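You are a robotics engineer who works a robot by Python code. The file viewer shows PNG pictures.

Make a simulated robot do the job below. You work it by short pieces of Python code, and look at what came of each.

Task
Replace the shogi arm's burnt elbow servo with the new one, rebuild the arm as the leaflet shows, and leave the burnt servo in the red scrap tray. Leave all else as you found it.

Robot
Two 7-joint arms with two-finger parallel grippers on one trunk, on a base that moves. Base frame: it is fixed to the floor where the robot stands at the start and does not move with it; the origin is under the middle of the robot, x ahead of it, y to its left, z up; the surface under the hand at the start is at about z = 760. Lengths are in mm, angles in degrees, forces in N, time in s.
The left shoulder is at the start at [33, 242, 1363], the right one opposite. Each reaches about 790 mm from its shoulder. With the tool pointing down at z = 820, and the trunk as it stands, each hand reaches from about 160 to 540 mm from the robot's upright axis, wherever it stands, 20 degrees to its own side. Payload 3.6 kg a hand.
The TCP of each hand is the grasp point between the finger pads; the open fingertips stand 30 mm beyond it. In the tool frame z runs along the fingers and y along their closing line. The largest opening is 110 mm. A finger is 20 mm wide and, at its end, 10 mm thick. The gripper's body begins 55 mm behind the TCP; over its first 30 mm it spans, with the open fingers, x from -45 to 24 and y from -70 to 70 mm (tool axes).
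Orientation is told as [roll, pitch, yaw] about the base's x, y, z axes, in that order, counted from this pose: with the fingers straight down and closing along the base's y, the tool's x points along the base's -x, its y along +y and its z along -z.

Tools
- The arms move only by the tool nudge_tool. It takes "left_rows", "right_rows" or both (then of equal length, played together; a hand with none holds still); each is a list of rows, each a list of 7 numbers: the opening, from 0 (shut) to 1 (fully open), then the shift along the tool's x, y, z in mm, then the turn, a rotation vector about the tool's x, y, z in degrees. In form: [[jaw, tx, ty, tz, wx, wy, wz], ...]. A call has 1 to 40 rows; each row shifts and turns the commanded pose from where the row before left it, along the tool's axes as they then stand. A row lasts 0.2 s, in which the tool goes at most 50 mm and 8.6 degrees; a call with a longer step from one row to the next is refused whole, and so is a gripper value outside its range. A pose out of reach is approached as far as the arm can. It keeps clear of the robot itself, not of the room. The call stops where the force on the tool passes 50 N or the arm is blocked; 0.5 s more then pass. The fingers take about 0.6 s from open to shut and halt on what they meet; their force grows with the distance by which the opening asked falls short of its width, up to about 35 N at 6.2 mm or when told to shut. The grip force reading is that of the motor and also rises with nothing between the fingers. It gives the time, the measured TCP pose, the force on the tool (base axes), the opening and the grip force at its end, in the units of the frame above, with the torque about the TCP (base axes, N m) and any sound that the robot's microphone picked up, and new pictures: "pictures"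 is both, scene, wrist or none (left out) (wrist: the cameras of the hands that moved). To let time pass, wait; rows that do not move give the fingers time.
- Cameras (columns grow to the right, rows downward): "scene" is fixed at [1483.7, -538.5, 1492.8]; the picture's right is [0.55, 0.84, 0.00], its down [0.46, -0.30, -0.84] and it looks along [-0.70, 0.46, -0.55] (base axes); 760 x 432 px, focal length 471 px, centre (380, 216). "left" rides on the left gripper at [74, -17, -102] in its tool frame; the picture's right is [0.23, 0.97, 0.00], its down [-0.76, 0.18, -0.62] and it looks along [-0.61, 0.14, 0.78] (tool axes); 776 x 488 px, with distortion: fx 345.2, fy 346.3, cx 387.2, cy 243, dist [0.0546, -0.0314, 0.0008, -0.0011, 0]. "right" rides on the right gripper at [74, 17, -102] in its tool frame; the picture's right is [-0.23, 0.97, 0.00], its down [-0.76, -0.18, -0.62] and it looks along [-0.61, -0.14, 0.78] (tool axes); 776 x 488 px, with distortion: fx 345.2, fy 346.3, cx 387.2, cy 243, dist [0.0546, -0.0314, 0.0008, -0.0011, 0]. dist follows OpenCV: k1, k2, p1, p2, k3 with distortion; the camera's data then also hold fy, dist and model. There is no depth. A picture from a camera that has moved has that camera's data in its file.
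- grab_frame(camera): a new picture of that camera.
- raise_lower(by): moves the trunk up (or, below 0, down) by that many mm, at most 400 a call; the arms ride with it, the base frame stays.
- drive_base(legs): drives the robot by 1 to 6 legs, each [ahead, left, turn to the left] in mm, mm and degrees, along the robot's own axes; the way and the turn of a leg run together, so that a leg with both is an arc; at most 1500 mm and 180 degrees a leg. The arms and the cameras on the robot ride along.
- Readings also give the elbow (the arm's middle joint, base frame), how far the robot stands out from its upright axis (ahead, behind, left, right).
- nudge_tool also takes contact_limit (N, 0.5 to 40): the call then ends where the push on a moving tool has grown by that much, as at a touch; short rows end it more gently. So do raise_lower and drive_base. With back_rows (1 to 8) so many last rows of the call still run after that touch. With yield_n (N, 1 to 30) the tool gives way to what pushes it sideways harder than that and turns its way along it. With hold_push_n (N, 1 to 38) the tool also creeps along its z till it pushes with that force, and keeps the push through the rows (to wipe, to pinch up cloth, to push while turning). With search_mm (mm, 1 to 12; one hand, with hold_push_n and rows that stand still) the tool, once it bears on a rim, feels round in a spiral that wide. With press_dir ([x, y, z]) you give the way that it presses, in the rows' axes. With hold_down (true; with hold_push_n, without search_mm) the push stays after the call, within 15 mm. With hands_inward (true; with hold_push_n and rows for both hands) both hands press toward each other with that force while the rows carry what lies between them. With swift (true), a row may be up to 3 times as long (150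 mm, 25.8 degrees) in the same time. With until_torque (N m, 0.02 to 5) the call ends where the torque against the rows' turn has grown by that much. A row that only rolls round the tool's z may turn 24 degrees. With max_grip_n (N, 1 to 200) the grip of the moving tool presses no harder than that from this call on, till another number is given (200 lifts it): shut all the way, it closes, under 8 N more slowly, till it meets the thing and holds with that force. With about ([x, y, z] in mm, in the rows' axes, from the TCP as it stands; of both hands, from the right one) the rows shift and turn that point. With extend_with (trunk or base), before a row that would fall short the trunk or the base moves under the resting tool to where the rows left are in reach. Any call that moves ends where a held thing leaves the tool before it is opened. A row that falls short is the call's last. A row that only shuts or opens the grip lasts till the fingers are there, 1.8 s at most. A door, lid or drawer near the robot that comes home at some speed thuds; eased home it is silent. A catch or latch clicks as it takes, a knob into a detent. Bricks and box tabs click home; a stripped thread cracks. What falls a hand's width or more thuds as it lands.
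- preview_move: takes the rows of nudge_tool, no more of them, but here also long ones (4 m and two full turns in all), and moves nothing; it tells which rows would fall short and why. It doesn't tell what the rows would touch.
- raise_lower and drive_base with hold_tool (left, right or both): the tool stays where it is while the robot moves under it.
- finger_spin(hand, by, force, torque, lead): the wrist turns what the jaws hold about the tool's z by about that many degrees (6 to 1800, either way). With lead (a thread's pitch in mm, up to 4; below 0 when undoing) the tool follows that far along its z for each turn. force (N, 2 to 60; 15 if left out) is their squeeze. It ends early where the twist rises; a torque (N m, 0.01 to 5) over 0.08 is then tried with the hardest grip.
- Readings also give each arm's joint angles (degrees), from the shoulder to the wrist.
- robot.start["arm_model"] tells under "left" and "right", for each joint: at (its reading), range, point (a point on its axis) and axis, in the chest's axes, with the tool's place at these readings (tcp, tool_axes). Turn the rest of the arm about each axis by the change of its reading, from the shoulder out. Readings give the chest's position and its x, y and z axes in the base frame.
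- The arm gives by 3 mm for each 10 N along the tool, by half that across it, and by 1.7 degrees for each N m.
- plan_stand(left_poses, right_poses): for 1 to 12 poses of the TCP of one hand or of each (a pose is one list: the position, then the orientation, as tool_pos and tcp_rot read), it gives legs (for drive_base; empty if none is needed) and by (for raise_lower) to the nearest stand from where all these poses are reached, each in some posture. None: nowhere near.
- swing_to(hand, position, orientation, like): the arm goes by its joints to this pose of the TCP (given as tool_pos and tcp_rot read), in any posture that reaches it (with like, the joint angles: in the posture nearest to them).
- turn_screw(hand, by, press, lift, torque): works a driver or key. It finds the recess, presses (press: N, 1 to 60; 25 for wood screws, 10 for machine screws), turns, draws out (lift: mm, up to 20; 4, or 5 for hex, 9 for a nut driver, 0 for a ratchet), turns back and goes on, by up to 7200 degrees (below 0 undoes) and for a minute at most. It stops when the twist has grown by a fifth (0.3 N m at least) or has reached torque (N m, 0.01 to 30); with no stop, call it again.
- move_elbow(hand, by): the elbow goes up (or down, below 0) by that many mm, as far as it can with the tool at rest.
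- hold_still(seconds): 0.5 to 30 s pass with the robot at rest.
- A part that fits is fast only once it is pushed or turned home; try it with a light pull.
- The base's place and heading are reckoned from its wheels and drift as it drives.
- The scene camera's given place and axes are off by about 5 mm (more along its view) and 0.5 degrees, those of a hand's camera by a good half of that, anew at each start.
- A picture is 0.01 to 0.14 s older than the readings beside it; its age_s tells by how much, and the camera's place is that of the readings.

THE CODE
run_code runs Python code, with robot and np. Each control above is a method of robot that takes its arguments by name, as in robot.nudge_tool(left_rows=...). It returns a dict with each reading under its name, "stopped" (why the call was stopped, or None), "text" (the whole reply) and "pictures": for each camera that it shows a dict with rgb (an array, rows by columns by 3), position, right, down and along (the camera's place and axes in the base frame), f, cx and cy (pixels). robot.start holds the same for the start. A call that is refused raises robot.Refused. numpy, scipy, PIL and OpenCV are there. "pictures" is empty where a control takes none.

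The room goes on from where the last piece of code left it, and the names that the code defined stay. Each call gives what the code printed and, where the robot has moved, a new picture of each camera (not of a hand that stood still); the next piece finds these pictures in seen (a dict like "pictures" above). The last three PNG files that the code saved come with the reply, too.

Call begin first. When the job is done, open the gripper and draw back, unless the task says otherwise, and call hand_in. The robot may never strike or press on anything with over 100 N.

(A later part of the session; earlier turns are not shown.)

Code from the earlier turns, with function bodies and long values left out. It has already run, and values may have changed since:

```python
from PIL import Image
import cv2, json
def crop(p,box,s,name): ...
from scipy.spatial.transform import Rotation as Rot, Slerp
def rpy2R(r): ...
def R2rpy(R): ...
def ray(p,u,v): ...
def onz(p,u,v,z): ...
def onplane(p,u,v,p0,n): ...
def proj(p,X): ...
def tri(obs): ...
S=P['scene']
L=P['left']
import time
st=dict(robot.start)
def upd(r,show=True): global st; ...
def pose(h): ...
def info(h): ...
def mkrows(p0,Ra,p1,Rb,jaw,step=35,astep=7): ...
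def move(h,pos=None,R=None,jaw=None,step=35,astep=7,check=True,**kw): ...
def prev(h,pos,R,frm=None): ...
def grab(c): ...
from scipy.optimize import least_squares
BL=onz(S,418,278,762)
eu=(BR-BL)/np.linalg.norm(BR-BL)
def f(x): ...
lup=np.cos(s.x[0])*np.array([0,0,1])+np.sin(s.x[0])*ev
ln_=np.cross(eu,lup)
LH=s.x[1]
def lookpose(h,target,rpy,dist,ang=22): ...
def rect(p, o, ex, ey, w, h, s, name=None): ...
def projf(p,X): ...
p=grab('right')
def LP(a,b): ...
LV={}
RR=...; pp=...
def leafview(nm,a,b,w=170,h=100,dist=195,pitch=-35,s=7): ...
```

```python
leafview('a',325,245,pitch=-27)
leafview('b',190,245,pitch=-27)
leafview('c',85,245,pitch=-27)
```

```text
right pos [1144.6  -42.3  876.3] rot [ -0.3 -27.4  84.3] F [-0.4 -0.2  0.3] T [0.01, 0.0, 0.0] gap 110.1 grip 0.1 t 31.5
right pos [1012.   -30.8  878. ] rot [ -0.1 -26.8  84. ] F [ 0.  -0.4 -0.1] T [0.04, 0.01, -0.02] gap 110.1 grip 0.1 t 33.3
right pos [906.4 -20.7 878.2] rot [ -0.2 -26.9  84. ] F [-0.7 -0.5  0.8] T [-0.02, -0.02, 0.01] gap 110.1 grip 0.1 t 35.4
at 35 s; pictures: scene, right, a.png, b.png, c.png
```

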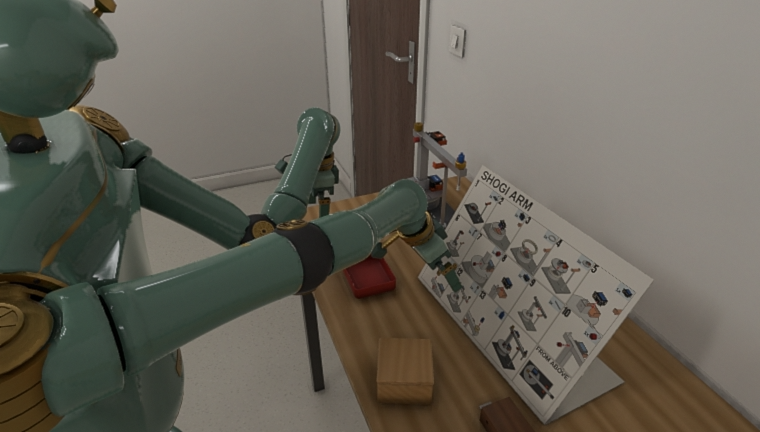

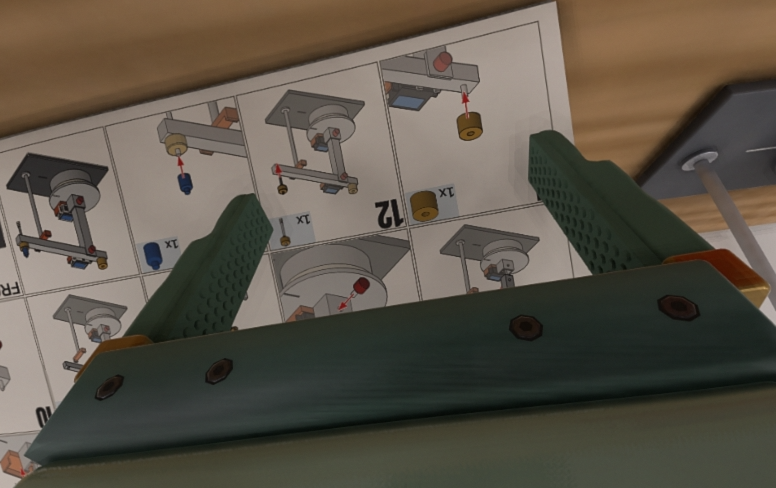

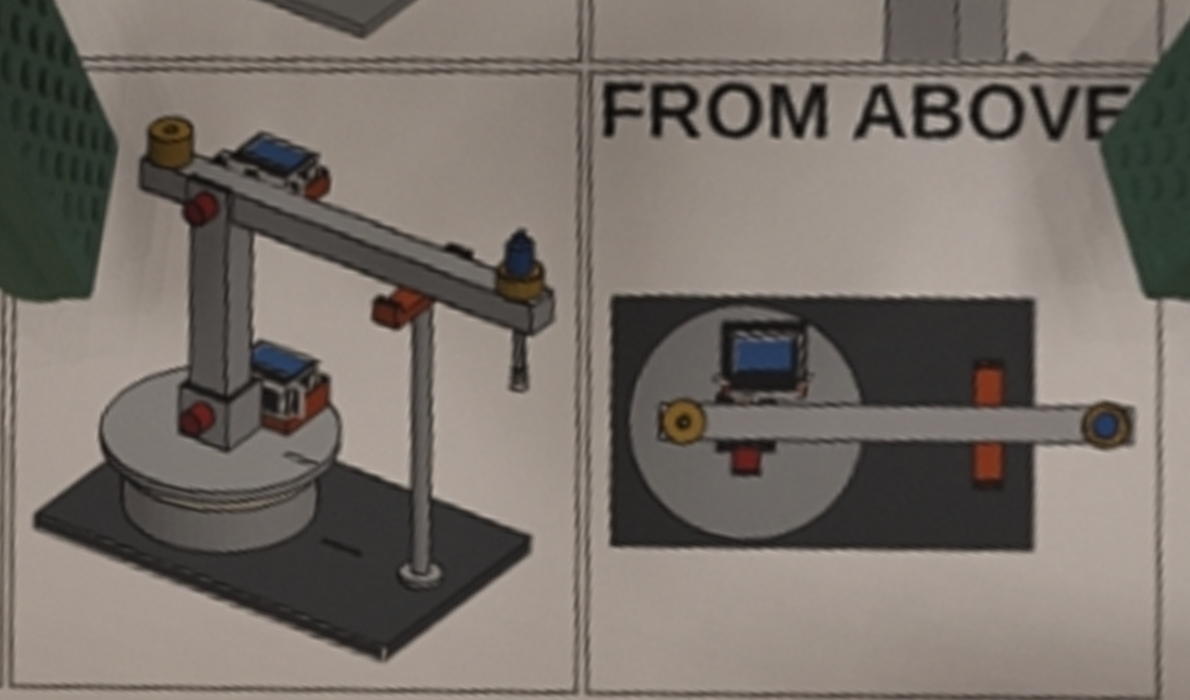

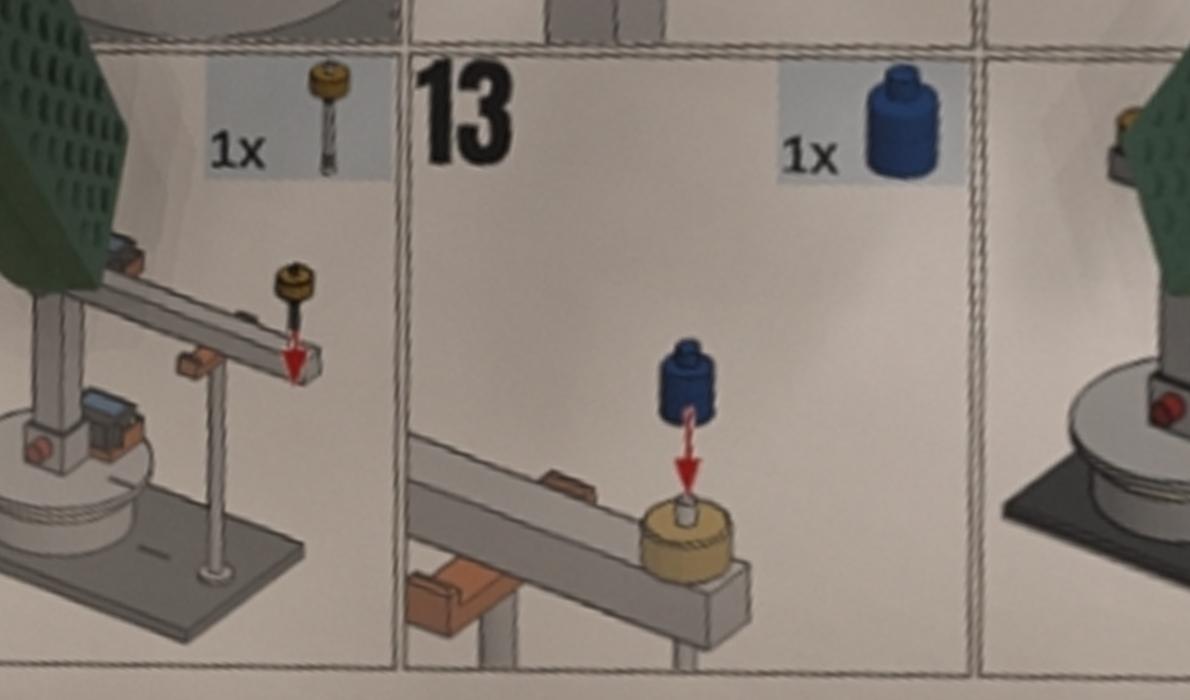

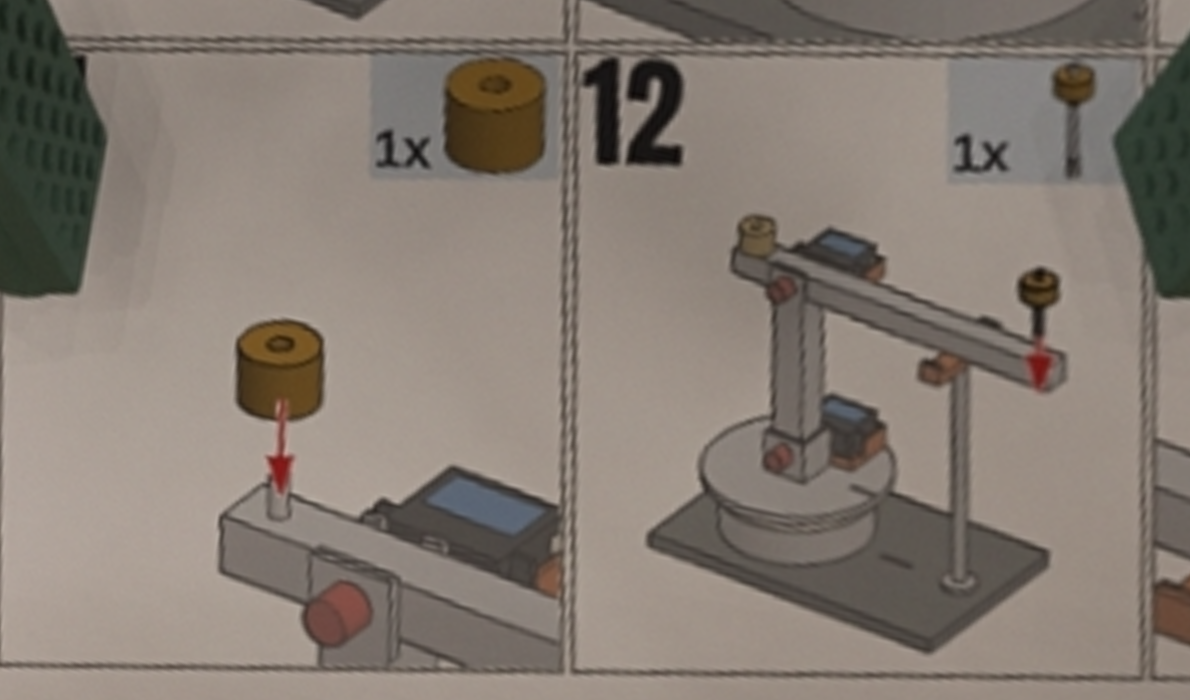

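```python
r=move('right',[900,-140,1000],[0,-35,84]);info('right')
r=upd(robot.raise_lower(by=150));info('right');info('left');print(st['chest position'],st['trunk travel left (down, up)'])
pp,RR=lookpose('right',[680,175,930],[0,-50,88],380,24);print(pp)
prev('right',pp,RR);
```

```text
right pos [ 899.8 -139.   999.1] rot [  0.3 -34.9  84.1] F [-1.5 -0.4  0.3] T [-0.02, -0.02, -0.02] gap 110.1 grip 0.2 t 37.0
right pos [ 900.3 -139.8 1149.3] rot [  0.5 -35.5  83.7] F [ 1.  -1.   0.3] T [-0.01, 0.01, 0.01] gap 110.1 grip 0.1 t 39.4
left pos [ 613.6 -145.4 1058.9] rot [ 0.3  5.  76.8] F [ 0.3  0.6 -0.1] T [0.01, -0.05, -0.02] gap 110.1 grip 0.1 t 39.4
[847.8, -657.0, 1321.2] [-437.0, 326.0]
[ 653.7  -61.2 1028.9]
right hand would fall short: row 4, 5, 6, 7 (row 4: joint 2, 5 at its end (1 is at the shoulder); short by 20.0 mm and 1.0 degrees; no clear posture reaches the last pose from here; it does with the base 0.0 mm ahead and 100.0 to the left and the trunk moved by -300.0; with extend_with the robot looks for a place from which the rows are in reach)
at 39 s; pictures: scene, right, left
```

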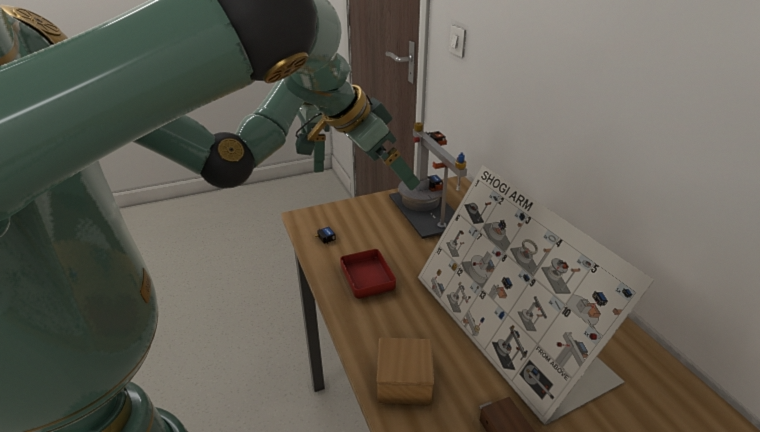

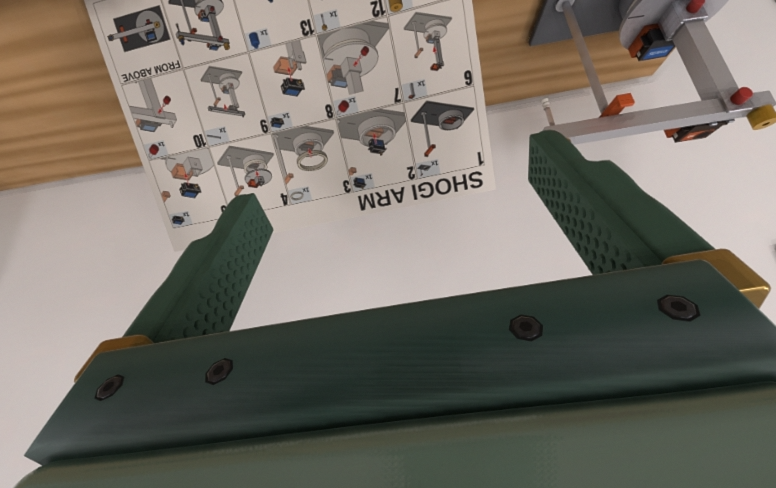

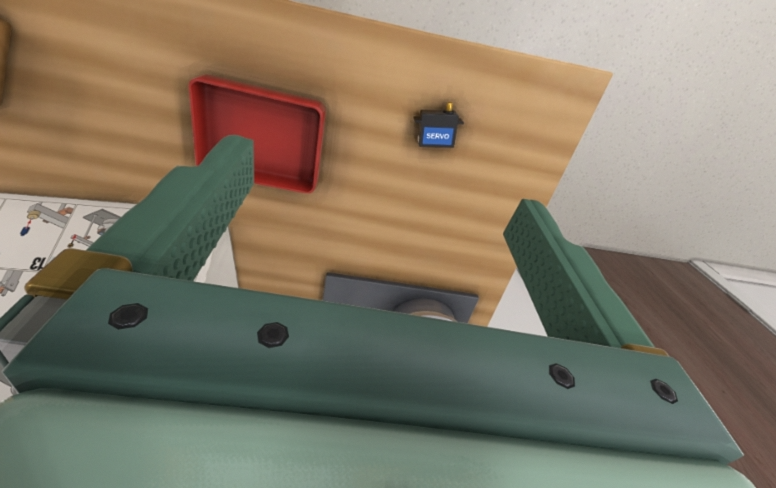

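```python
pp,RR=lookpose('left',[670,175,930],[0,-45,78],370,24);print(pp)
r=prev('left',pp,RR)
if 'every row' in r['text']:
    move('left',pp,RR);info('left');print(st['left_joint angles'],st['left_elbow'])
```

```text
[ 641.4  -42.  1045.6]
every row is in reach
left pos [ 639.9  -43.  1045.9] rot [ -0.6 -44.6  78.3] F [0.3 0.  0. ] T [0.05, 0.01, 0.03] gap 110.1 grip 0.0 t 41.5
[35.2, -14.6, 34.2, 99.0, 145.8, 96.1, 116.3] [720.6, -418.3, 1075.8]
at 41 s; pictures: scene, left
```

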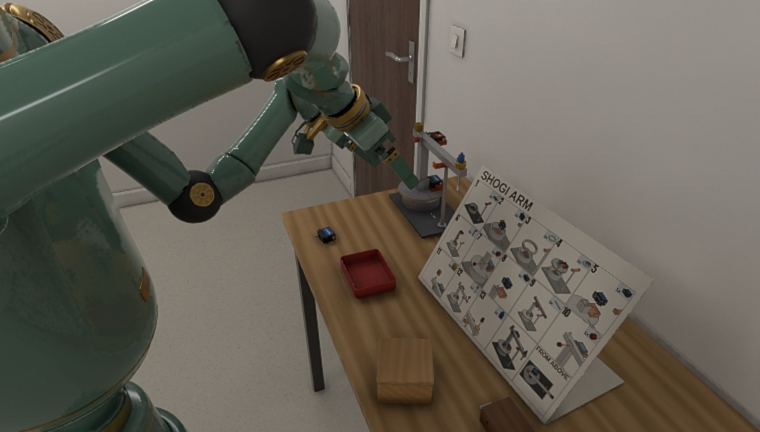

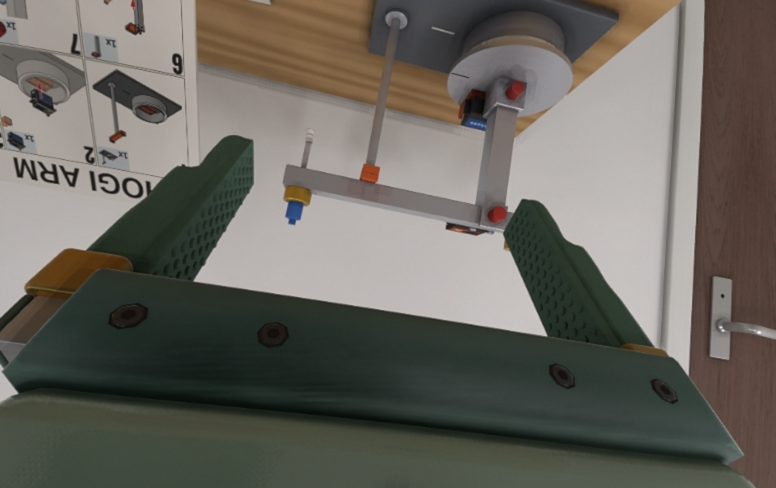

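```python
V={'side0':seen['left']}
r=upd(robot.drive_base(legs=[[90,0,0]]));info('left');info('right')
for tg in ([775,155,975],[575,185,978]):
    pp,RR=lookpose('left',tg,[0,-55,78],215,24);print(pp)
    r=prev('left',pp,RR)
```

```text
left pos [ 662.5   45.2 1045.6] rot [ -0.6 -44.6  78.4] F [ 1.2 -0.8 -0.4] T [-0.01, 0.02, -0.01] gap 110.1 grip 0.0 t 43.1
right pos [ 920.6  -51.7 1149.3] rot [  0.3 -35.2  84. ] F [ 0.5 -0.1  0. ] T [-0.05, -0.05, 0.01] gap 110.1 grip 0.0 t 43.1
[ 760.4   72.5 1020. ]
every row is in reach
[ 560.4  102.5 1023. ]
every row is in reach
at 43 s; pictures: scene, right, left
```

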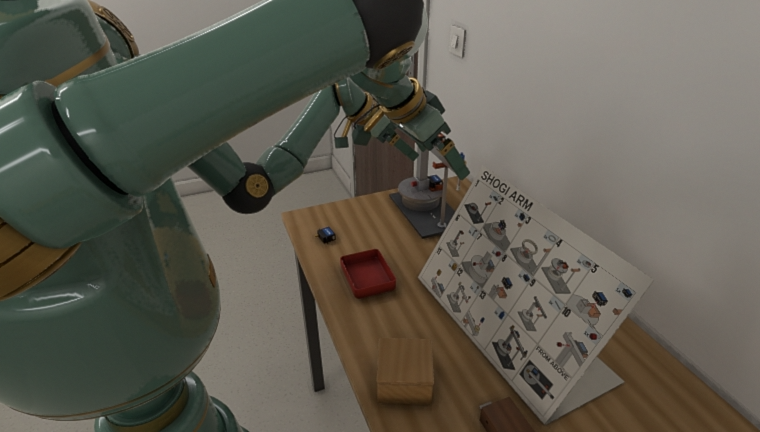

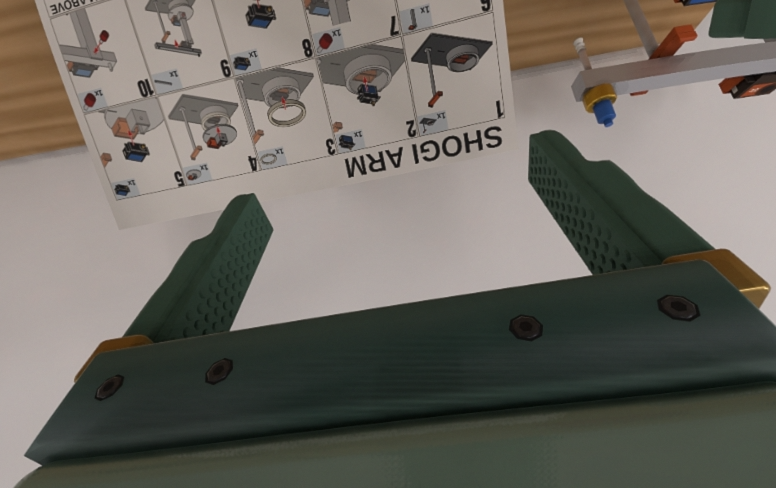

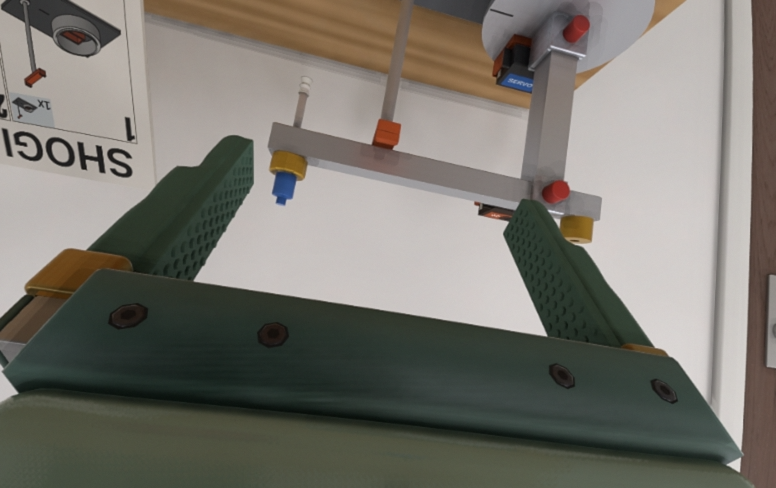

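```python
V['side1']=seen['left']
def view(p,target,size=120,name='a.png',px=1000,up=(0,0,1)):
    # virtual upright pinhole view centred on target, size mm across
    target=np.array(target,float);d=target-p['position'];d/=np.linalg.norm(d)
    ex=np.cross(d,up);ex/=np.linalg.norm(ex);ey=np.cross(d,ex)
    s=px/size;o=target-ex*size/2-ey*size/2
    im=rect(p,o,ex,ey,size,size,s,name)
    dist=np.linalg.norm(target-p['position'])
    q=dict(position=np.array(p['position'],float),right=ex,down=ey,along=d,f=dist*s,cx=px/2,cy=px/2,rgb=im)
    return q
pp,RR=lookpose('left',[765,150,975],[0,-55,78],215,24)
move('left',pp,RR);info('left');V['tip0']=grab('left')
qa=view(V['tip0'],[775,155,975],140,'a.png')
pp,RR=lookpose('left',[575,180,978],[0,-55,78],215,24)
move('left',pp,RR);info('left');V['elb0']=grab('left')
qb=view(V['elb0'],[580,190,985],140,'b.png')
```

```text
left pos [ 751.    66.3 1019.9] rot [  0.4 -54.9  77.9] F [ 0.5 -0.1  0.2] T [0.03, -0.01, 0.0] gap 110.1 grip 0.1 t 44.8
left pos [ 559.3   97.7 1024.8] rot [  0.  -55.4  77.8] F [-0.1 -1.   0.5] T [-0.01, -0.02, -0.01] gap 110.1 grip 0.1 t 46.5
at 46 s; pictures: scene, left, a.png, b.png
```

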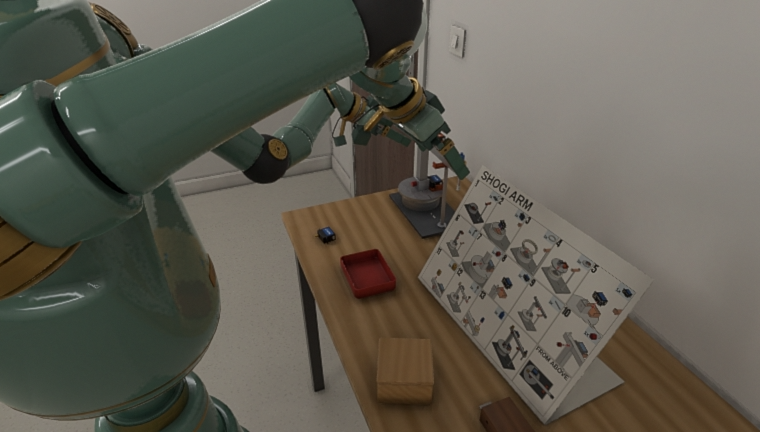

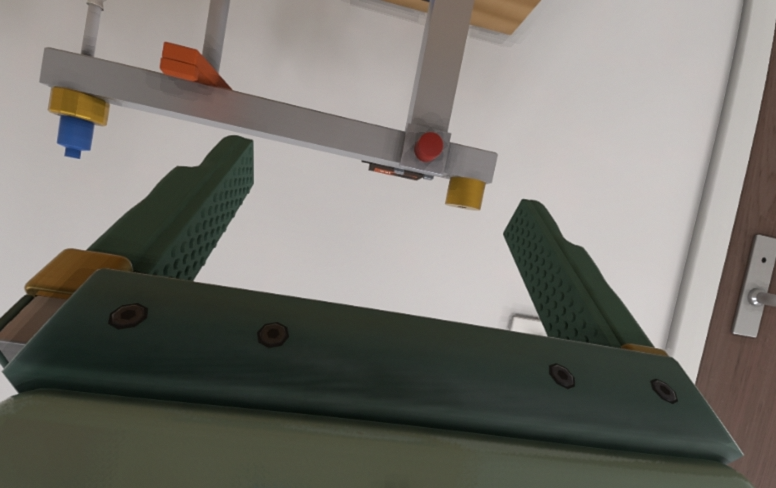

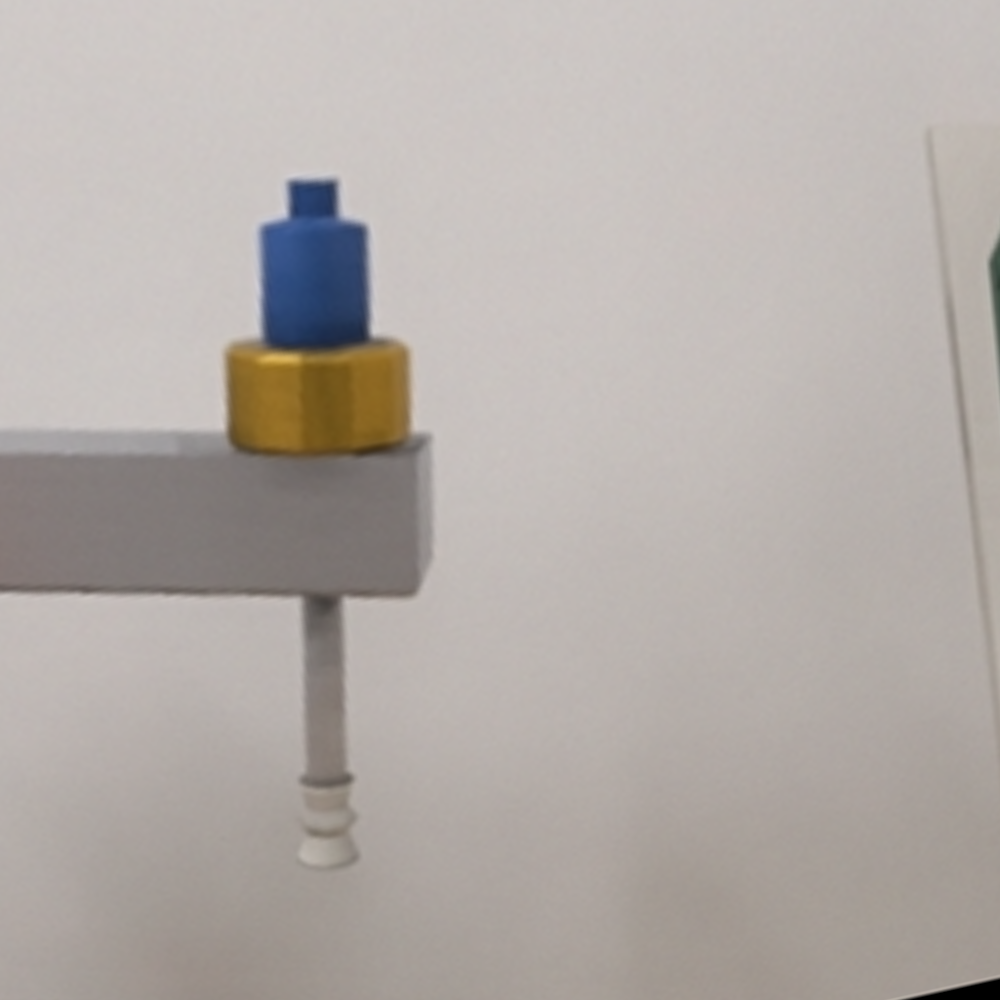

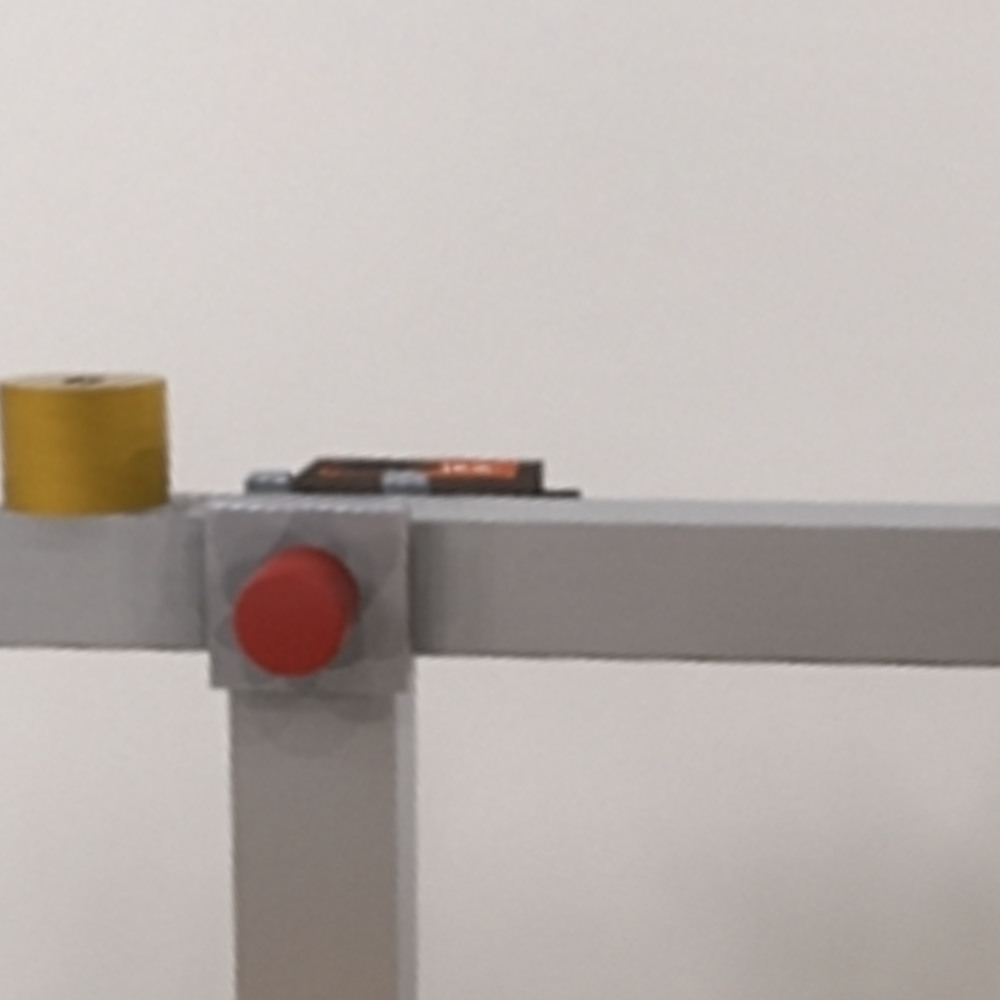

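```python
AM=robot.start['arm_model']
def fk(h,q,cp,cA):
    m=AM[h];Rc=np.eye(3);t=np.zeros(3);pts=[]
    for i in range(7):
        p=np.array(m['point'][i]);a=np.array(m['axis'][i]);a=a/np.linalg.norm(a)
        pts.append(Rc@p+t)
        Ri=Rot.from_rotvec(a*np.radians(q[i]-m['at'][i])).as_matrix()
        t=t+Rc@(p-Ri@p);Rc=Rc@Ri
    tcp=Rc@np.array(m['tcp'])+t;Rt=Rc@np.array(m['tool_axes']).T
    return cp+cA@tcp,cA@Rt,[cp+cA@p for p in pts]
def chest():
    return np.array(st['chest position']),np.array(st['chest axes']).T
cp,cA=chest()
for h in ('left','right'):
    a,b,c=fk(h,st[h+'_joint angles'],cp,cA);print(a,R2rpy(b),c[3],st[h+'_tool_pos'],st[h+'_tcp_rot'],st[h+'_elbow'])
print(st['chest axes'],robot.start['chest axes'])
O0=np.array([576,198,0.]);A0=-12.3
def toT(X,O=O0,A=A0): return Rot.from_euler('z',-A,degrees=True).apply(np.array(X)-O)
print('wall foot',toT(onz(L,392,70,0)),toT(onz(L,420,0,0)),'scene wall foot',toT(onz(S,331,169,0)),toT(onz(S,355,197,0)))
o,d=ray(S,457,42);
for Y in (230,260,290):
    n=Rot.from_euler('z',A0,degrees=True).apply([0,1,0])
    print(Y,toT(onplane(S,457,42,O0+n*Y,n)),toT(onplane(L,713,185,O0+n*Y,n)),'handle',toT(onplane(S,411,60,O0+n*Y,n)))
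print('table corners',toT([377,-155,760]),toT([501,433,760]),toT([390,-157,760]))
```

```text
[ 559.4   95.7 1023.7] [ -0.1 -55.3  77.6] [ 701.8 -284.8 1102.4] [559.3, 97.7, 1024.8] [0.0, -55.4, 77.8] [698.6, -282.7, 1104.5]
[ 921.7  -55.3 1148.8] [  0.2 -35.3  84.2] [1127.8 -314.3 1423.8] [923.0, -52.8, 1149.0] [0.3, -35.2, 83.9] [1125.1, -311.9, 1423.5]
[[0.229, 0.972, -0.0534], [-0.9733, 0.2294, 0.0002], [0.0125, 0.052, 0.9986]] [[0.9993, 0.0, -0.0361], [0.0, 1.0, 0.0], [0.0361, 0.0, 0.9993]]
wall foot [ 18.  213.7   0. ] [-181.8  207.5    0. ] scene wall foot [-1741.4   177.5    -0. ] [-1331.9   213.9     0. ]
230 [-276.7  230.  1144.9] [-211.1  230.  1116.6] handle [-611.7  230.  1006.7]
260 [-329.1  260.  1131.1] [-209.6  260.  1091.3] handle [-677.3  260.   987.4]
290 [-381.5  290.  1117.3] [-208.2  290.  1065.9] handle [-743.   290.   968.1]
table corners [-119.2 -387.3  760. ] [-123.3  213.6  760. ] [-106.1 -386.5  760. ]
at 46 s; pictures: none, as the robot has not moved
```

```python
def rob(a,l,z):
    x,y,h=st['robot x, y, heading'];c,s=np.cos(np.radians(h)),np.sin(np.radians(h))
    return np.array([x+a*c-l*s,y+a*s+l*c,z])
hd=st['robot x, y, heading'][2]
move('left',[560,30,1100],[0,-45,78])
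r=prev('left',rob(430,230,1160),[0,0,hd])
move('left',rob(430,230,1160),[0,0,hd]);info('left')
r=prev('right',rob(430,-200,1160),[0,0,hd])
move('right',rob(430,-200,1160),[0,0,hd]);info('right')
r=upd(robot.drive_base(legs=[[-190,0,0]]));print(r['text'])
```

```text
left hand would fall short: row 5, 6 (row 5: joint 5, 6 at its end (1 is at the shoulder); short by 18.0 mm and 3.0 degrees; another posture of the arm reaches the last pose; with extend_with the robot looks for a place from which the rows are in reach)
  >> left hand out of reach, approached as far as the arm can: row 6 (row 6: joint 5, 6 at its end (1 is at the shoulder); short by 24.0 mm and 4.0 degrees)
left pos [ 696.5  -81.5 1144. ] rot [  0.1 -10.6  76.8] F [-0.7 -0.5  0.5] T [-0.01, 0.03, 0.0] gap 110.1 grip 0.0 t 49.4
every row is in reach
right pos [1160.  -219.8 1161.6] rot [ 0.3 -0.2 76.6] F [ 0.4 -0.1 -0.5] T [0.03, 0.0, 0.0] gap 110.1 grip 0.1 t 51.7
t: 53.3
left_tool_pos: [654.3, -264.3, 1144.0]
left_tcp_rot: [0.1, -10.5, 76.7]
left_force: [0.5, 0.7, 0.0]
left_torque: [-0.04, 0.01, 0.0]
left_finger_gap: 110.1
left_grip_force: 0.1
left_joint angles: [49.6, 40.5, -28.8, 112.1, 162.3, 165.0, 146.3]
left_elbow: [452.7, -445.5, 1170.3]
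right_tool_pos: [1117.6, -402.4, 1158.4]
right_tcp_rot: [0.1, 0.1, 76.5]
right_force: [0.4, 1.5, -0.6]
right_torque: [-0.04, 0.0, 0.0]
right_finger_gap: 110.1
right_grip_force: 0.1
right_joint angles: [126.5, 38.9, -128.3, 110.0, -92.7, 80.1, -144.3]
right_elbow: [1289.4, -617.2, 1447.9]
trunk travel left (down, up): [-437.0, 326.0]
robot x, y, heading: [818.7, -773.4, 76.4]
stands out: [492.0, 313.0, 512.0, 495.0]
chest position: [824.4, -753.7, 1324.4]
chest axes: [[0.2307, 0.9715, -0.0551], [-0.9729, 0.231, 0.0], [0.0127, 0.0536, 0.9985]]
at 53 s; pictures: scene, right, left
```

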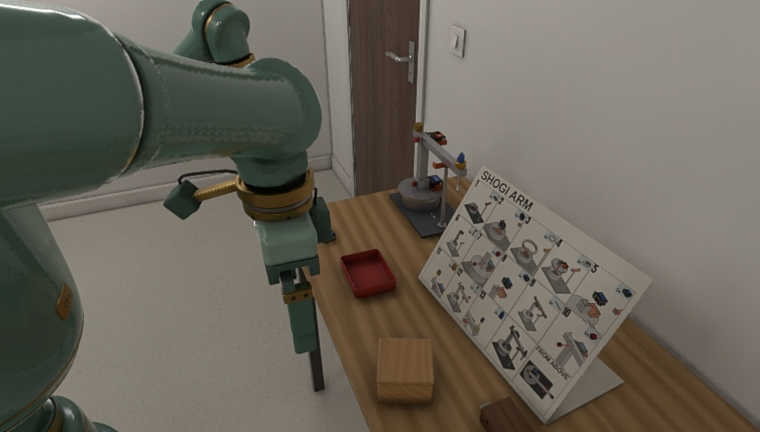

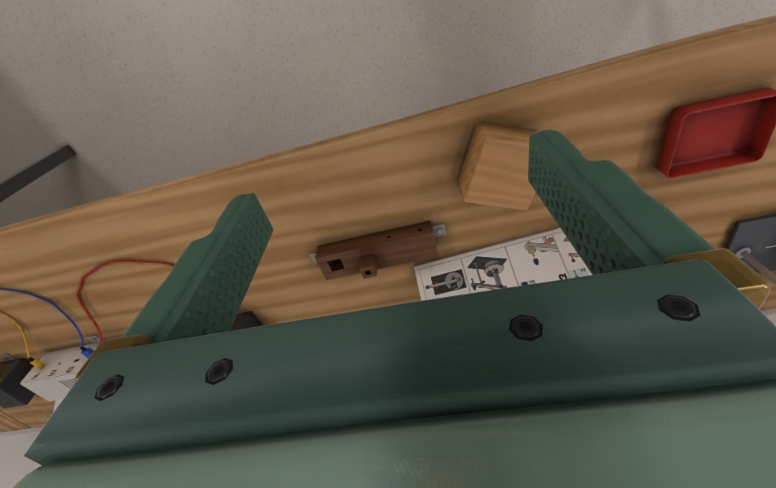

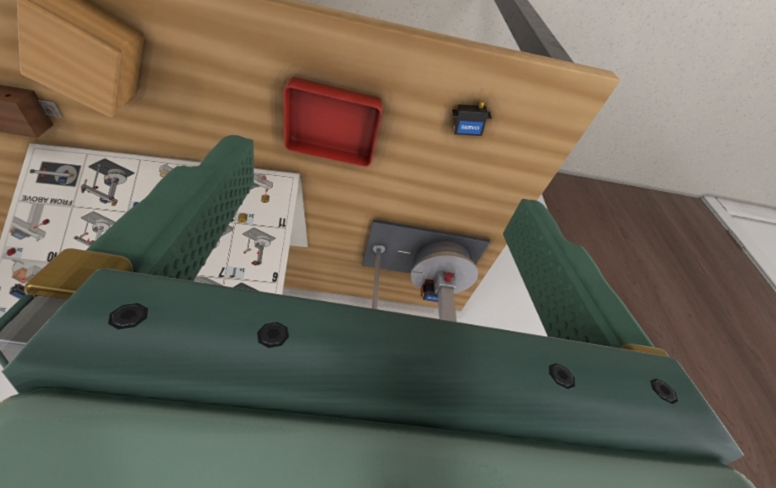

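```python
def Rz(a): return Rot.from_euler('z',a,degrees=True).as_matrix()
def Ry(a): return Rot.from_euler('y',a,degrees=True).as_matrix()
def Rx(a): return Rot.from_euler('x',a,degrees=True).as_matrix()
_M={}
for h in AM:
    m=AM[h];ax=np.array(m['axis']);ax/=np.linalg.norm(ax,axis=1)[:,None]
    K=[np.array([[0,-a[2],a[1]],[a[2],0,-a[0]],[-a[1],a[0],0]]) for a in ax]
    _M[h]=(np.array(m['point']),K,[k@k for k in K],np.array(m['at']),np.array(m['tcp']),np.array(m['tool_axes']).T,np.array(m['range']))
def fk(h,q,cp,cA):
    Pt,K,K2,at,tcp,TA,_=_M[h];Rc=cA;t=cp;pts=[];th=np.radians(np.array(q)-at)
    for i in range(7):
        p=Pt[i];pts.append(Rc@p+t)
        Ri=np.eye(3)+np.sin(th[i])*K[i]+(1-np.cos(th[i]))*K2[i]
        t=t+Rc@(p-Ri@p);Rc=Rc@Ri
    return Rc@tcp+t,Rc@TA,pts
def ik(h,pos,R,q0,cp,cA,wm=1.0,ecost=None):
    rg=_M[h][6];mid=rg.mean(1);hw=(rg[:,1]-rg[:,0])/2
    def f(q):
        a,b,pts=fk(h,q,cp,cA);E=b@R.T
        e=Rot.from_matrix(E).as_rotvec()*300
        ex=[ecost(pts[3])] if ecost else []
        return np.r_[a-pos,e,wm*((q-mid)/hw)**3,ex]
    s=least_squares(f,np.clip(q0,rg[:,0]+1,rg[:,1]-1),bounds=(rg[:,0],rg[:,1]),max_nfev=60)
    a,b,pts=fk(h,s.x,cp,cA)
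    return s.x,np.linalg.norm(s.fun[:6]),pts[3],np.min(np.minimum(s.x-rg[:,0],rg[:,1]-s.x))
def iks(h,pos,R,cp,cA,n=8,ecost=None,seed=0):
    rg=_M[h][6];rs=np.random.RandomState(seed);out=[]
    for i in range(n):
        q0=rg.mean(1)+(rg[:,1]-rg[:,0])*0.4*rs.uniform(-1,1,7)
        q,e,el,mg=ik(h,np.array(pos,float),R,q0,cp,cA,ecost=ecost)
        if e<2 and not any(np.abs(q-o[0]).max()<15 for o in out): out.append((q,e,el,mg))
    return sorted(out,key=lambda o:-o[3])
def standchest(X,Y,hd,z=1363):
    return np.array([X,Y,z])+Rz(hd)@[14+(1363-z)*0.15,0,0],Rz(hd)@Ry(2+(1363-z)*0.025)
cp,cA=standchest(-355,-205,12)
poses={'pin':('right',[0,-30,1003],[0,0,90]),'servo':('right',[12,42,1010],[0,0,90]),'fore':('right',[85,0,1003],[0,0,0]),
'new':('right',[55,-295,800],[0,0,90]),'tray':('right',[253,-250,800],[0,-20,30]),'tip':('left',[206,0,1030],[0,0,0]),'tip30':('left',[195,0,1020],[0,-30,0]),'cw':('left',[-35,0,1022],[0,0,0]),'Lfore':('left',[85,0,1003],[0,0,0]),'Lservo':('left',[12,42,1010],[0,0,-90]),'Lservo+':('left',[12,42,1010],[0,0,90])}
t0=time.time()
for k,(h,p_,r_) in poses.items():
    print(k)
    for o in iks(h,p_,rpy2R(r_),cp,cA,n=8,ecost=(lambda e:max(0,e[1]-110)*0.1))[:3]: print('   ',o[0],'el',o[2],'mg %.0f'%o[3])
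print(time.time()-t0)
```

```text
pin
    [  72.4   -6.4  -98.2   73.4 -135.8   94.7  156.3] el [  -4.  -312.5 1255.6] mg 16
    [  52.3   -8.2  -71.6   73.4   86.4 -120.8   35.1] el [ -52.  -314.1 1174.8] mg 15
    [ 35.7 -17.6 -48.3  73.4 142.5 138.  103.4] el [-122.5 -284.8 1131.4] mg 5
servo
    [ 68.6 -23.  -89.9  45.2  97.9 -97.7  21.6] el [ -55.4 -236.3 1253.2] mg 0
    [  68.8  -23.   -90.3   45.2 -141.2   97.5  142.2] el [ -55.2 -236.2 1253.8] mg 0
fore
    [ 73.2 -19.  -96.   37.  105.7 -90.8  97.2] el [ -35.5 -252.3 1267.6] mg 4
    [  76.1  -19.5 -103.8   37.1 -117.9   86.9 -134.6] el [ -33.3 -250.1 1277.9] mg 4
new
    [ 27.1  23.  -58.   73.8  60.  -85.9 -10.8] el [-114.4 -502.  1100.3] mg 46
    [ 11.2   2.5 -17.   73.8  35.3 -98.5 -32.2] el [-195.  -423.5 1059. ] mg 26
    [  48.6   27.5  -96.1   73.8 -142.8   66.7  142.8] el [ -43.2 -506.7 1161.1] mg 21
tray
tip
    [ 72.6  -3.4 -67.8  26.8  91.5 -99.6  46.9] el [ -73.7   55.3 1270.4] mg 20
    [  66.7   -8.1  -35.1   26.8   62.4 -107.3   44.7] el [ -78.9   38.9 1253.5] mg 15
    [ 64.7 -18.6  12.8  26.7 125.4 108.4 144.2] el [ -81.7    4.8 1251.3] mg 4
tip30
    [ 42.5   8.4 -40.6  76.8  45.8 -91.5  52.8] el [-164.   110.1 1140. ] mg 31
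    [ 36.3  -1.2 -24.9  76.8  35.2 -94.9  42. ] el [-175.5   61.3 1120.1] mg 22
    [ 32.7 -13.3  -8.3  76.8 144.2  94.9 151. ] el [-181.4    1.5 1117.1] mg 10
cw
    [ 112.4   13.7 -147.   115.  -101.2   41.2 -111.7] el [ -95.3  157.1 1447. ] mg 0
    [  25.8   19.6  -39.3  115.   108.3 -164.   113. ] el [-252.2  153.2 1097.1] mg 0
Lfore
    [  39.6    8.7  -38.1   82.6   81.7 -137.5   78. ] el [-175.2  110.2 1130.1] mg 27
    [ 31.9  -5.9 -17.6  82.6 123.8 148.2 127.4] el [-189.5   35.6 1108.3] mg 16
    [  31.4   -7.5  -15.6   82.6   62.  -148.5   66.4] el [-190.4   27.3 1107.9] mg 15
Lservo
    [  18.4  -20.3    3.5  103.5   50.  -162.8  -37.7] el [-242.   -42.6 1089.5] mg 1
    [  48.6   34.6  -63.4  103.3 -164.   118.5   96.4] el [-203.3  233.5 1185.3] mg 0
    [ 24.5  11.7 -25.2 103.5 127.9 164.   34.6] el [-244.1  118.  1088.1] mg 0
Lservo+
    [  18.7  -23.     6.   103.5   42.3 -158.3  135.1] el [-239.6  -55.1 1094.7] mg 0
    [  48.5   34.6  -63.4  103.3 -164.   118.5  -83.7] el [-203.3  233.5 1185.3] mg 0
    [ 108.9   18.3 -147.   103.4  -92.3   43.4  -41.1] el [-101.1  180.8 1426.7] mg 0
19.642953634262085
at 53 s; pictures: none, as the robot has not moved
```

```python
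for uv,z in (((58,412),0),((165,372),0),((22,375),170),((60,385),150),((170,322),170),((120,360),150)):
    print(uv,onz(S,*uv,z)-[-85,-729,0])
print('leg',toT(onz(S,319,390,0)))
cp,cA=standchest(-350,-225,28,1330)
poses={'pin':('right',[0,-30,1003],[0,0,90]),'servo':('right',[12,42,1010],[0,0,90]),'fore':('right',[85,0,1003],[0,0,0]),'cw':('right',[-35,0,1022],[0,0,0]),
'new':('right',[55,-295,800],[0,0,90]),'tray':('right',[253,-250,800],[0,0,30]),'foreT':('right',[85,-150,795],[0,0,0]),'Rtip':('right',[200,-10,1035],[0,-25,50]),'tip':('left',[190,0,1015],[0,-40,0]),'tipup':('left',[190,0,1115],[0,-40,0]),'capT':('left',[-20,-130,792],[0,-40,-20])}
for k,(h,p_,r_) in poses.items():
    print(k)
    for o in iks(h,p_,rpy2R(r_),cp,cA,n=6,ecost=(lambda e:max(0,e[1]-100)*0.1))[:3]: print('   ',o[0],'el',o[2],'mg %.0f'%o[3])
```

```text
(58, 412) [ 101.  -210.4    0. ]
(165, 372) [128.8 145.1   0. ]
(22, 375) [  41.4 -257.1  170. ]
(60, 385) [ 135.9 -157.6  150. ]
(170, 322) [ 62.  218.7 170. ]
(120, 360) [132.5  27.9 150. ]
leg [ -64.7 -345.4    0. ]
pin
    [  72.3   10.8  -90.1   91.5  102.8 -104.8   52.3] el [  69.3 -309.6 1220. ] mg 34
    [ 39.2  -2.1 -48.4  91.5 140.8 156.4 106.7] el [ -41.7 -297.3 1090.3] mg 8
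    [  72.5   10.8  -90.4   91.6 -143.   104.6  166.5] el [  69.5 -309.5 1220.7] mg 5
servo
    [  68.2   -3.1  -79.6   69.6   99.4 -111.9   44.5] el [  26.7 -246.9 1204.9] mg 20
    [  78.1   -2.6  -94.3   69.6 -132.6   98.   161.8] el [  41.6 -241.8 1248.2] mg 10
    [ 44.8 -16.3 -41.6  69.6 141.6 143.2 109.6] el [ -64.7 -226.8 1125.2] mg 7
fore
    [  73.3    6.4  -85.6   69.1  103.2 -102.7  122.8] el [  61.4 -286.4 1226.9] mg 29
    [  86.1    5.  -106.7   69.1 -114.7   84.8 -111.4] el [  70.8 -274.2 1284.5] mg 28
cw
    [ 81.3   3.4 -98.3  89.4 108.1 -97.2 145.3] el [  62.6 -267.6 1262.6] mg 26
    [  89.3    1.6 -107.6   89.5 -118.5   85.9  -88. ] el [  63.3 -257.1 1301.3] mg 25
new
    [ 14.   38.7 -47.5  96.3  62.  -91.1   6.2] el [ -57.9 -545.4 1081. ] mg 48
    [ -2.7  -2.    3.8  96.3 142.7 110.4  78.3] el [-207.9 -413.2 1016. ] mg 21
    [  34.2   46.5  -77.7   96.3 -156.4   76.4  152.3] el [   7.2 -542.9 1131.4] mg 8
tray
    [ 46.8  16.9 -44.   31.6  65.9 -78.4  26.5] el [  30.7 -377.2 1124.7] mg 30
    [ 50.9  -7.5  63.5  31.6 107.2  76.1 133.5] el [   3.7 -294.  1130.2] mg 16
    [ 59.9  -8.9  98.5  31.6  79.6  65.2 132.8] el [  17.8 -280.9 1155.8] mg 14
foreT
    [ 30.7  15.9 -52.8  70.5  60.1 -93.9  96.2] el [ -32.8 -401.4 1066.7] mg 39
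    [  62.4   20.3 -110.9   70.5 -128.    61.9 -105.8] el [  61.4 -373.6 1167.2] mg 36
    [  68.6   17.3 -122.8   70.5   90.6  -53.8  107.9] el [  69.9 -354.1 1189.6] mg 24
Rtip
    [ 58.7  14.2 -56.8  75.6  68.9 -93.9  53.9] el [  55.5 -342.9 1169.5] mg 37
    [  93.5   16.6 -115.2   75.7 -116.7   54.7 -148.1] el [  98.  -332.9 1320.8] mg 24
    [ 41.1 -12.8 -10.2  75.6 143.5 110.6 137.2] el [ -51.9 -256.  1109.2] mg 10
tip
    [ 51.3   0.  -55.8  69.9  42.8 -74.5  47.5] el [-202.5  100.1 1134.8] mg 23
    [  99.8   -7.  -139.6   69.9 -126.7   27.7 -102.1] el [-131.3  100.8 1344.8] mg 7
    [ 36.3 -18.9 -20.7  69.9 154.8  80.  155.7] el [-215.3   -5.3 1101. ] mg 4
tipup
    [ 56.   -2.  -47.5  78.3  51.2 -93.8  51.7] el [-184.   100.2 1158.9] mg 21
    [ 115.1   -5.6 -138.6   78.3 -108.2   28.  -112.9] el [-147.1  100.6 1426.3] mg 8
    [ 44.5 -18.  -23.5  78.3 150.9  99.9 151.9] el [-189.3   12.4 1128.4] mg 5
capT
    [ 20.2   9.8 -73.1  79.3  12.4 -45.7  42.3] el [-352.3   76.7 1033.9] mg 33
    [  61.4   -1.4 -136.2   79.3    9.3  -47.1  117.7] el [-191.6  101.2 1149. ] mg 11
at 53 s; pictures: none, as the robot has not moved
```

```python
r=upd(robot.drive_base(legs=[[0,950,0],[0,0,-61]]));print(st['robot x, y, heading'],st['stands out'])
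hd=st['robot x, y, heading'][2]
cp,cA=chest()
pr=rob(400,-260,1150);Rr_=rpy2R([0,0,hd+20])
q,e,el,mg=ik('right',pr,Rr_,np.array([72,10,-90,91,102,-104,80.]),cp,cA);print(q,e,el,mg)
r=upd(robot.swing_to(hand='right',position=list(pr),orientation=[0,0,hd+20],like=list(q)));info('right');print(st['right_joint angles'])
pl=rob(490,20,1150)
q,e,el,mg=ik('left',pl,rpy2R([0,-40,hd-28]),np.array([56,-2,-47,78,51,-94,52.]),cp,cA,ecost=lambda e:max(0,(cA.T@(e-cp))[1]-200)*0.1);print(q,e,cA.T@(el-cp),mg)
r=upd(robot.swing_to(hand='left',position=list(pl),orientation=[0,-40,hd-28],like=list(q)));info('left');print(st['left_joint angles'],st['left_elbow'],st['stands out'])
```

```text
[-90.5, -571.8, 14.2] [490.0, 319.0, 512.0, 496.0]
[  97.4   59.   -92.1  117.   128.4 -110.2   73.7] 0.0020848660190996055 [ 245.8 -991.  1336.1] 27.025722610434116
right pos [ 361.5 -725.9 1150.5] rot [ 0.  -0.3 34.4] F [ 0.2  0.4 -0.2] T [-0.01, -0.02, 0.04] gap 110.1 grip 0.0 t 66.8
[99.6, 59.0, -94.0, 117.3, 128.7, -109.2, 73.3]
[  37.6   -5.   -29.   111.7   57.7 -130.4   56.8] 0.0029136440436208612 [ 228.4  200.3 -229.4] 17.967966511296716
left pos [ 379.7 -430.8 1150.4] rot [  0.2 -40.  -13.8] F [ 0.2 -0.3 -0.5] T [0.03, 0.01, 0.0] gap 110.1 grip 0.0 t 72.7
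[63.4, 21.1, -61.6, 111.9, 71.8, -105.4, 78.5] [125.9, -174.0, 1187.5] [546.0, 319.0, 398.0, 559.0]
at 73 s; pictures: scene, right, left
```

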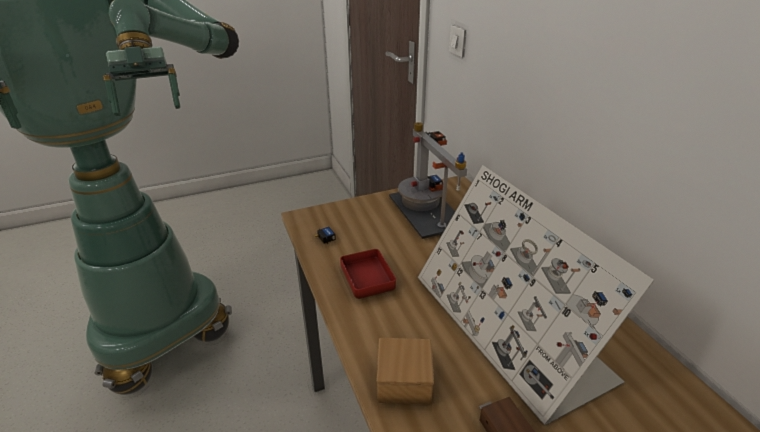

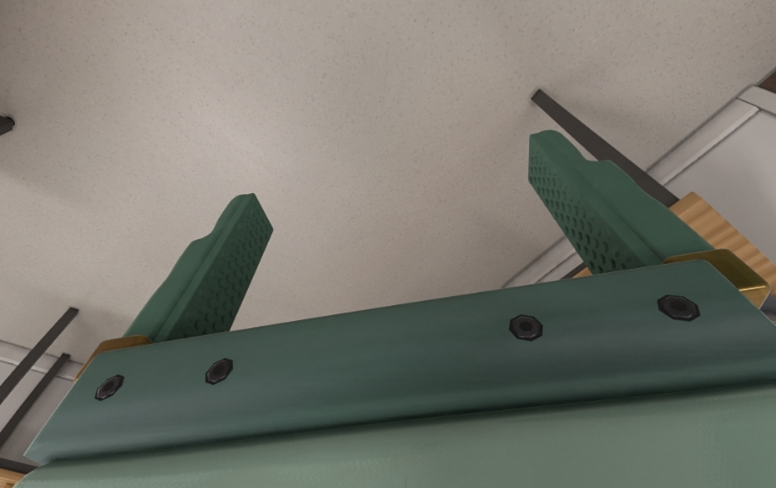

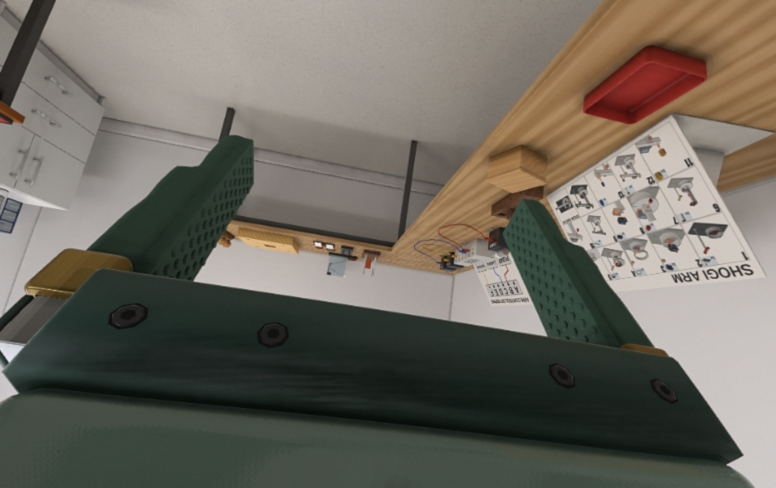

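```python
def elb(h):
    x,y,hd=st['robot x, y, heading'];e=Rz(-hd)@(np.array(st[h+'_elbow'])-[x,y,0]);t=Rz(28)@e+[-365,-215,0]
    print(h,'elbow robot frame',e,'at stand',t,st[h+'_joint angles'],st['stands out'])
def atstand(X):
    e=Rz(-28)@(np.array(X,float)-[-365,-215,0]);return rob(*e)
r=upd(robot.move_elbow(hand='left',by=-100));elb('left')
hd=st['robot x, y, heading'][2]
for X in ([190,0,1130],[190,0,1015],[190,0,1130],[100,0,1150]):
    move('left',atstand(X),[0,-40,hd-28]);elb('left')
```

```text
left elbow robot frame [ 243.4  219.6 1088.1] at stand [-253.2   93.1 1088.1] [39.2, -2.1, -31.3, 111.8, 60.0, -129.4, 59.6] [546.0, 319.0, 303.0, 559.0]
left elbow robot frame [ 292.8  168.7 1159.2] at stand [-185.6   71.4 1159.2] [56.0, -10.8, -38.4, 72.7, 45.2, -97.4, 46.2] [647.0, 319.0, 304.0, 559.0]
left elbow robot frame [ 272.1  178.6 1121.9] at stand [-208.7   70.4 1121.9] [48.7, -8.5, -44.8, 63.7, 35.5, -75.3, 39.1] [647.0, 319.0, 302.0, 560.0]
left elbow robot frame [ 291.5  170.1 1155.3] at stand [-187.4   72.  1155.3] [55.4, -10.7, -38.0, 73.0, 44.6, -96.7, 45.8] [647.0, 319.0, 304.0, 560.0]
left elbow robot frame [ 254.8  186.8 1105.3] at stand [-227.7   69.6 1105.3] [43.7, -7.5, -34.7, 101.4, 53.1, -122.2, 57.7] [567.0, 319.0, 301.0, 560.0]
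at 80 s; pictures: scene, left
```

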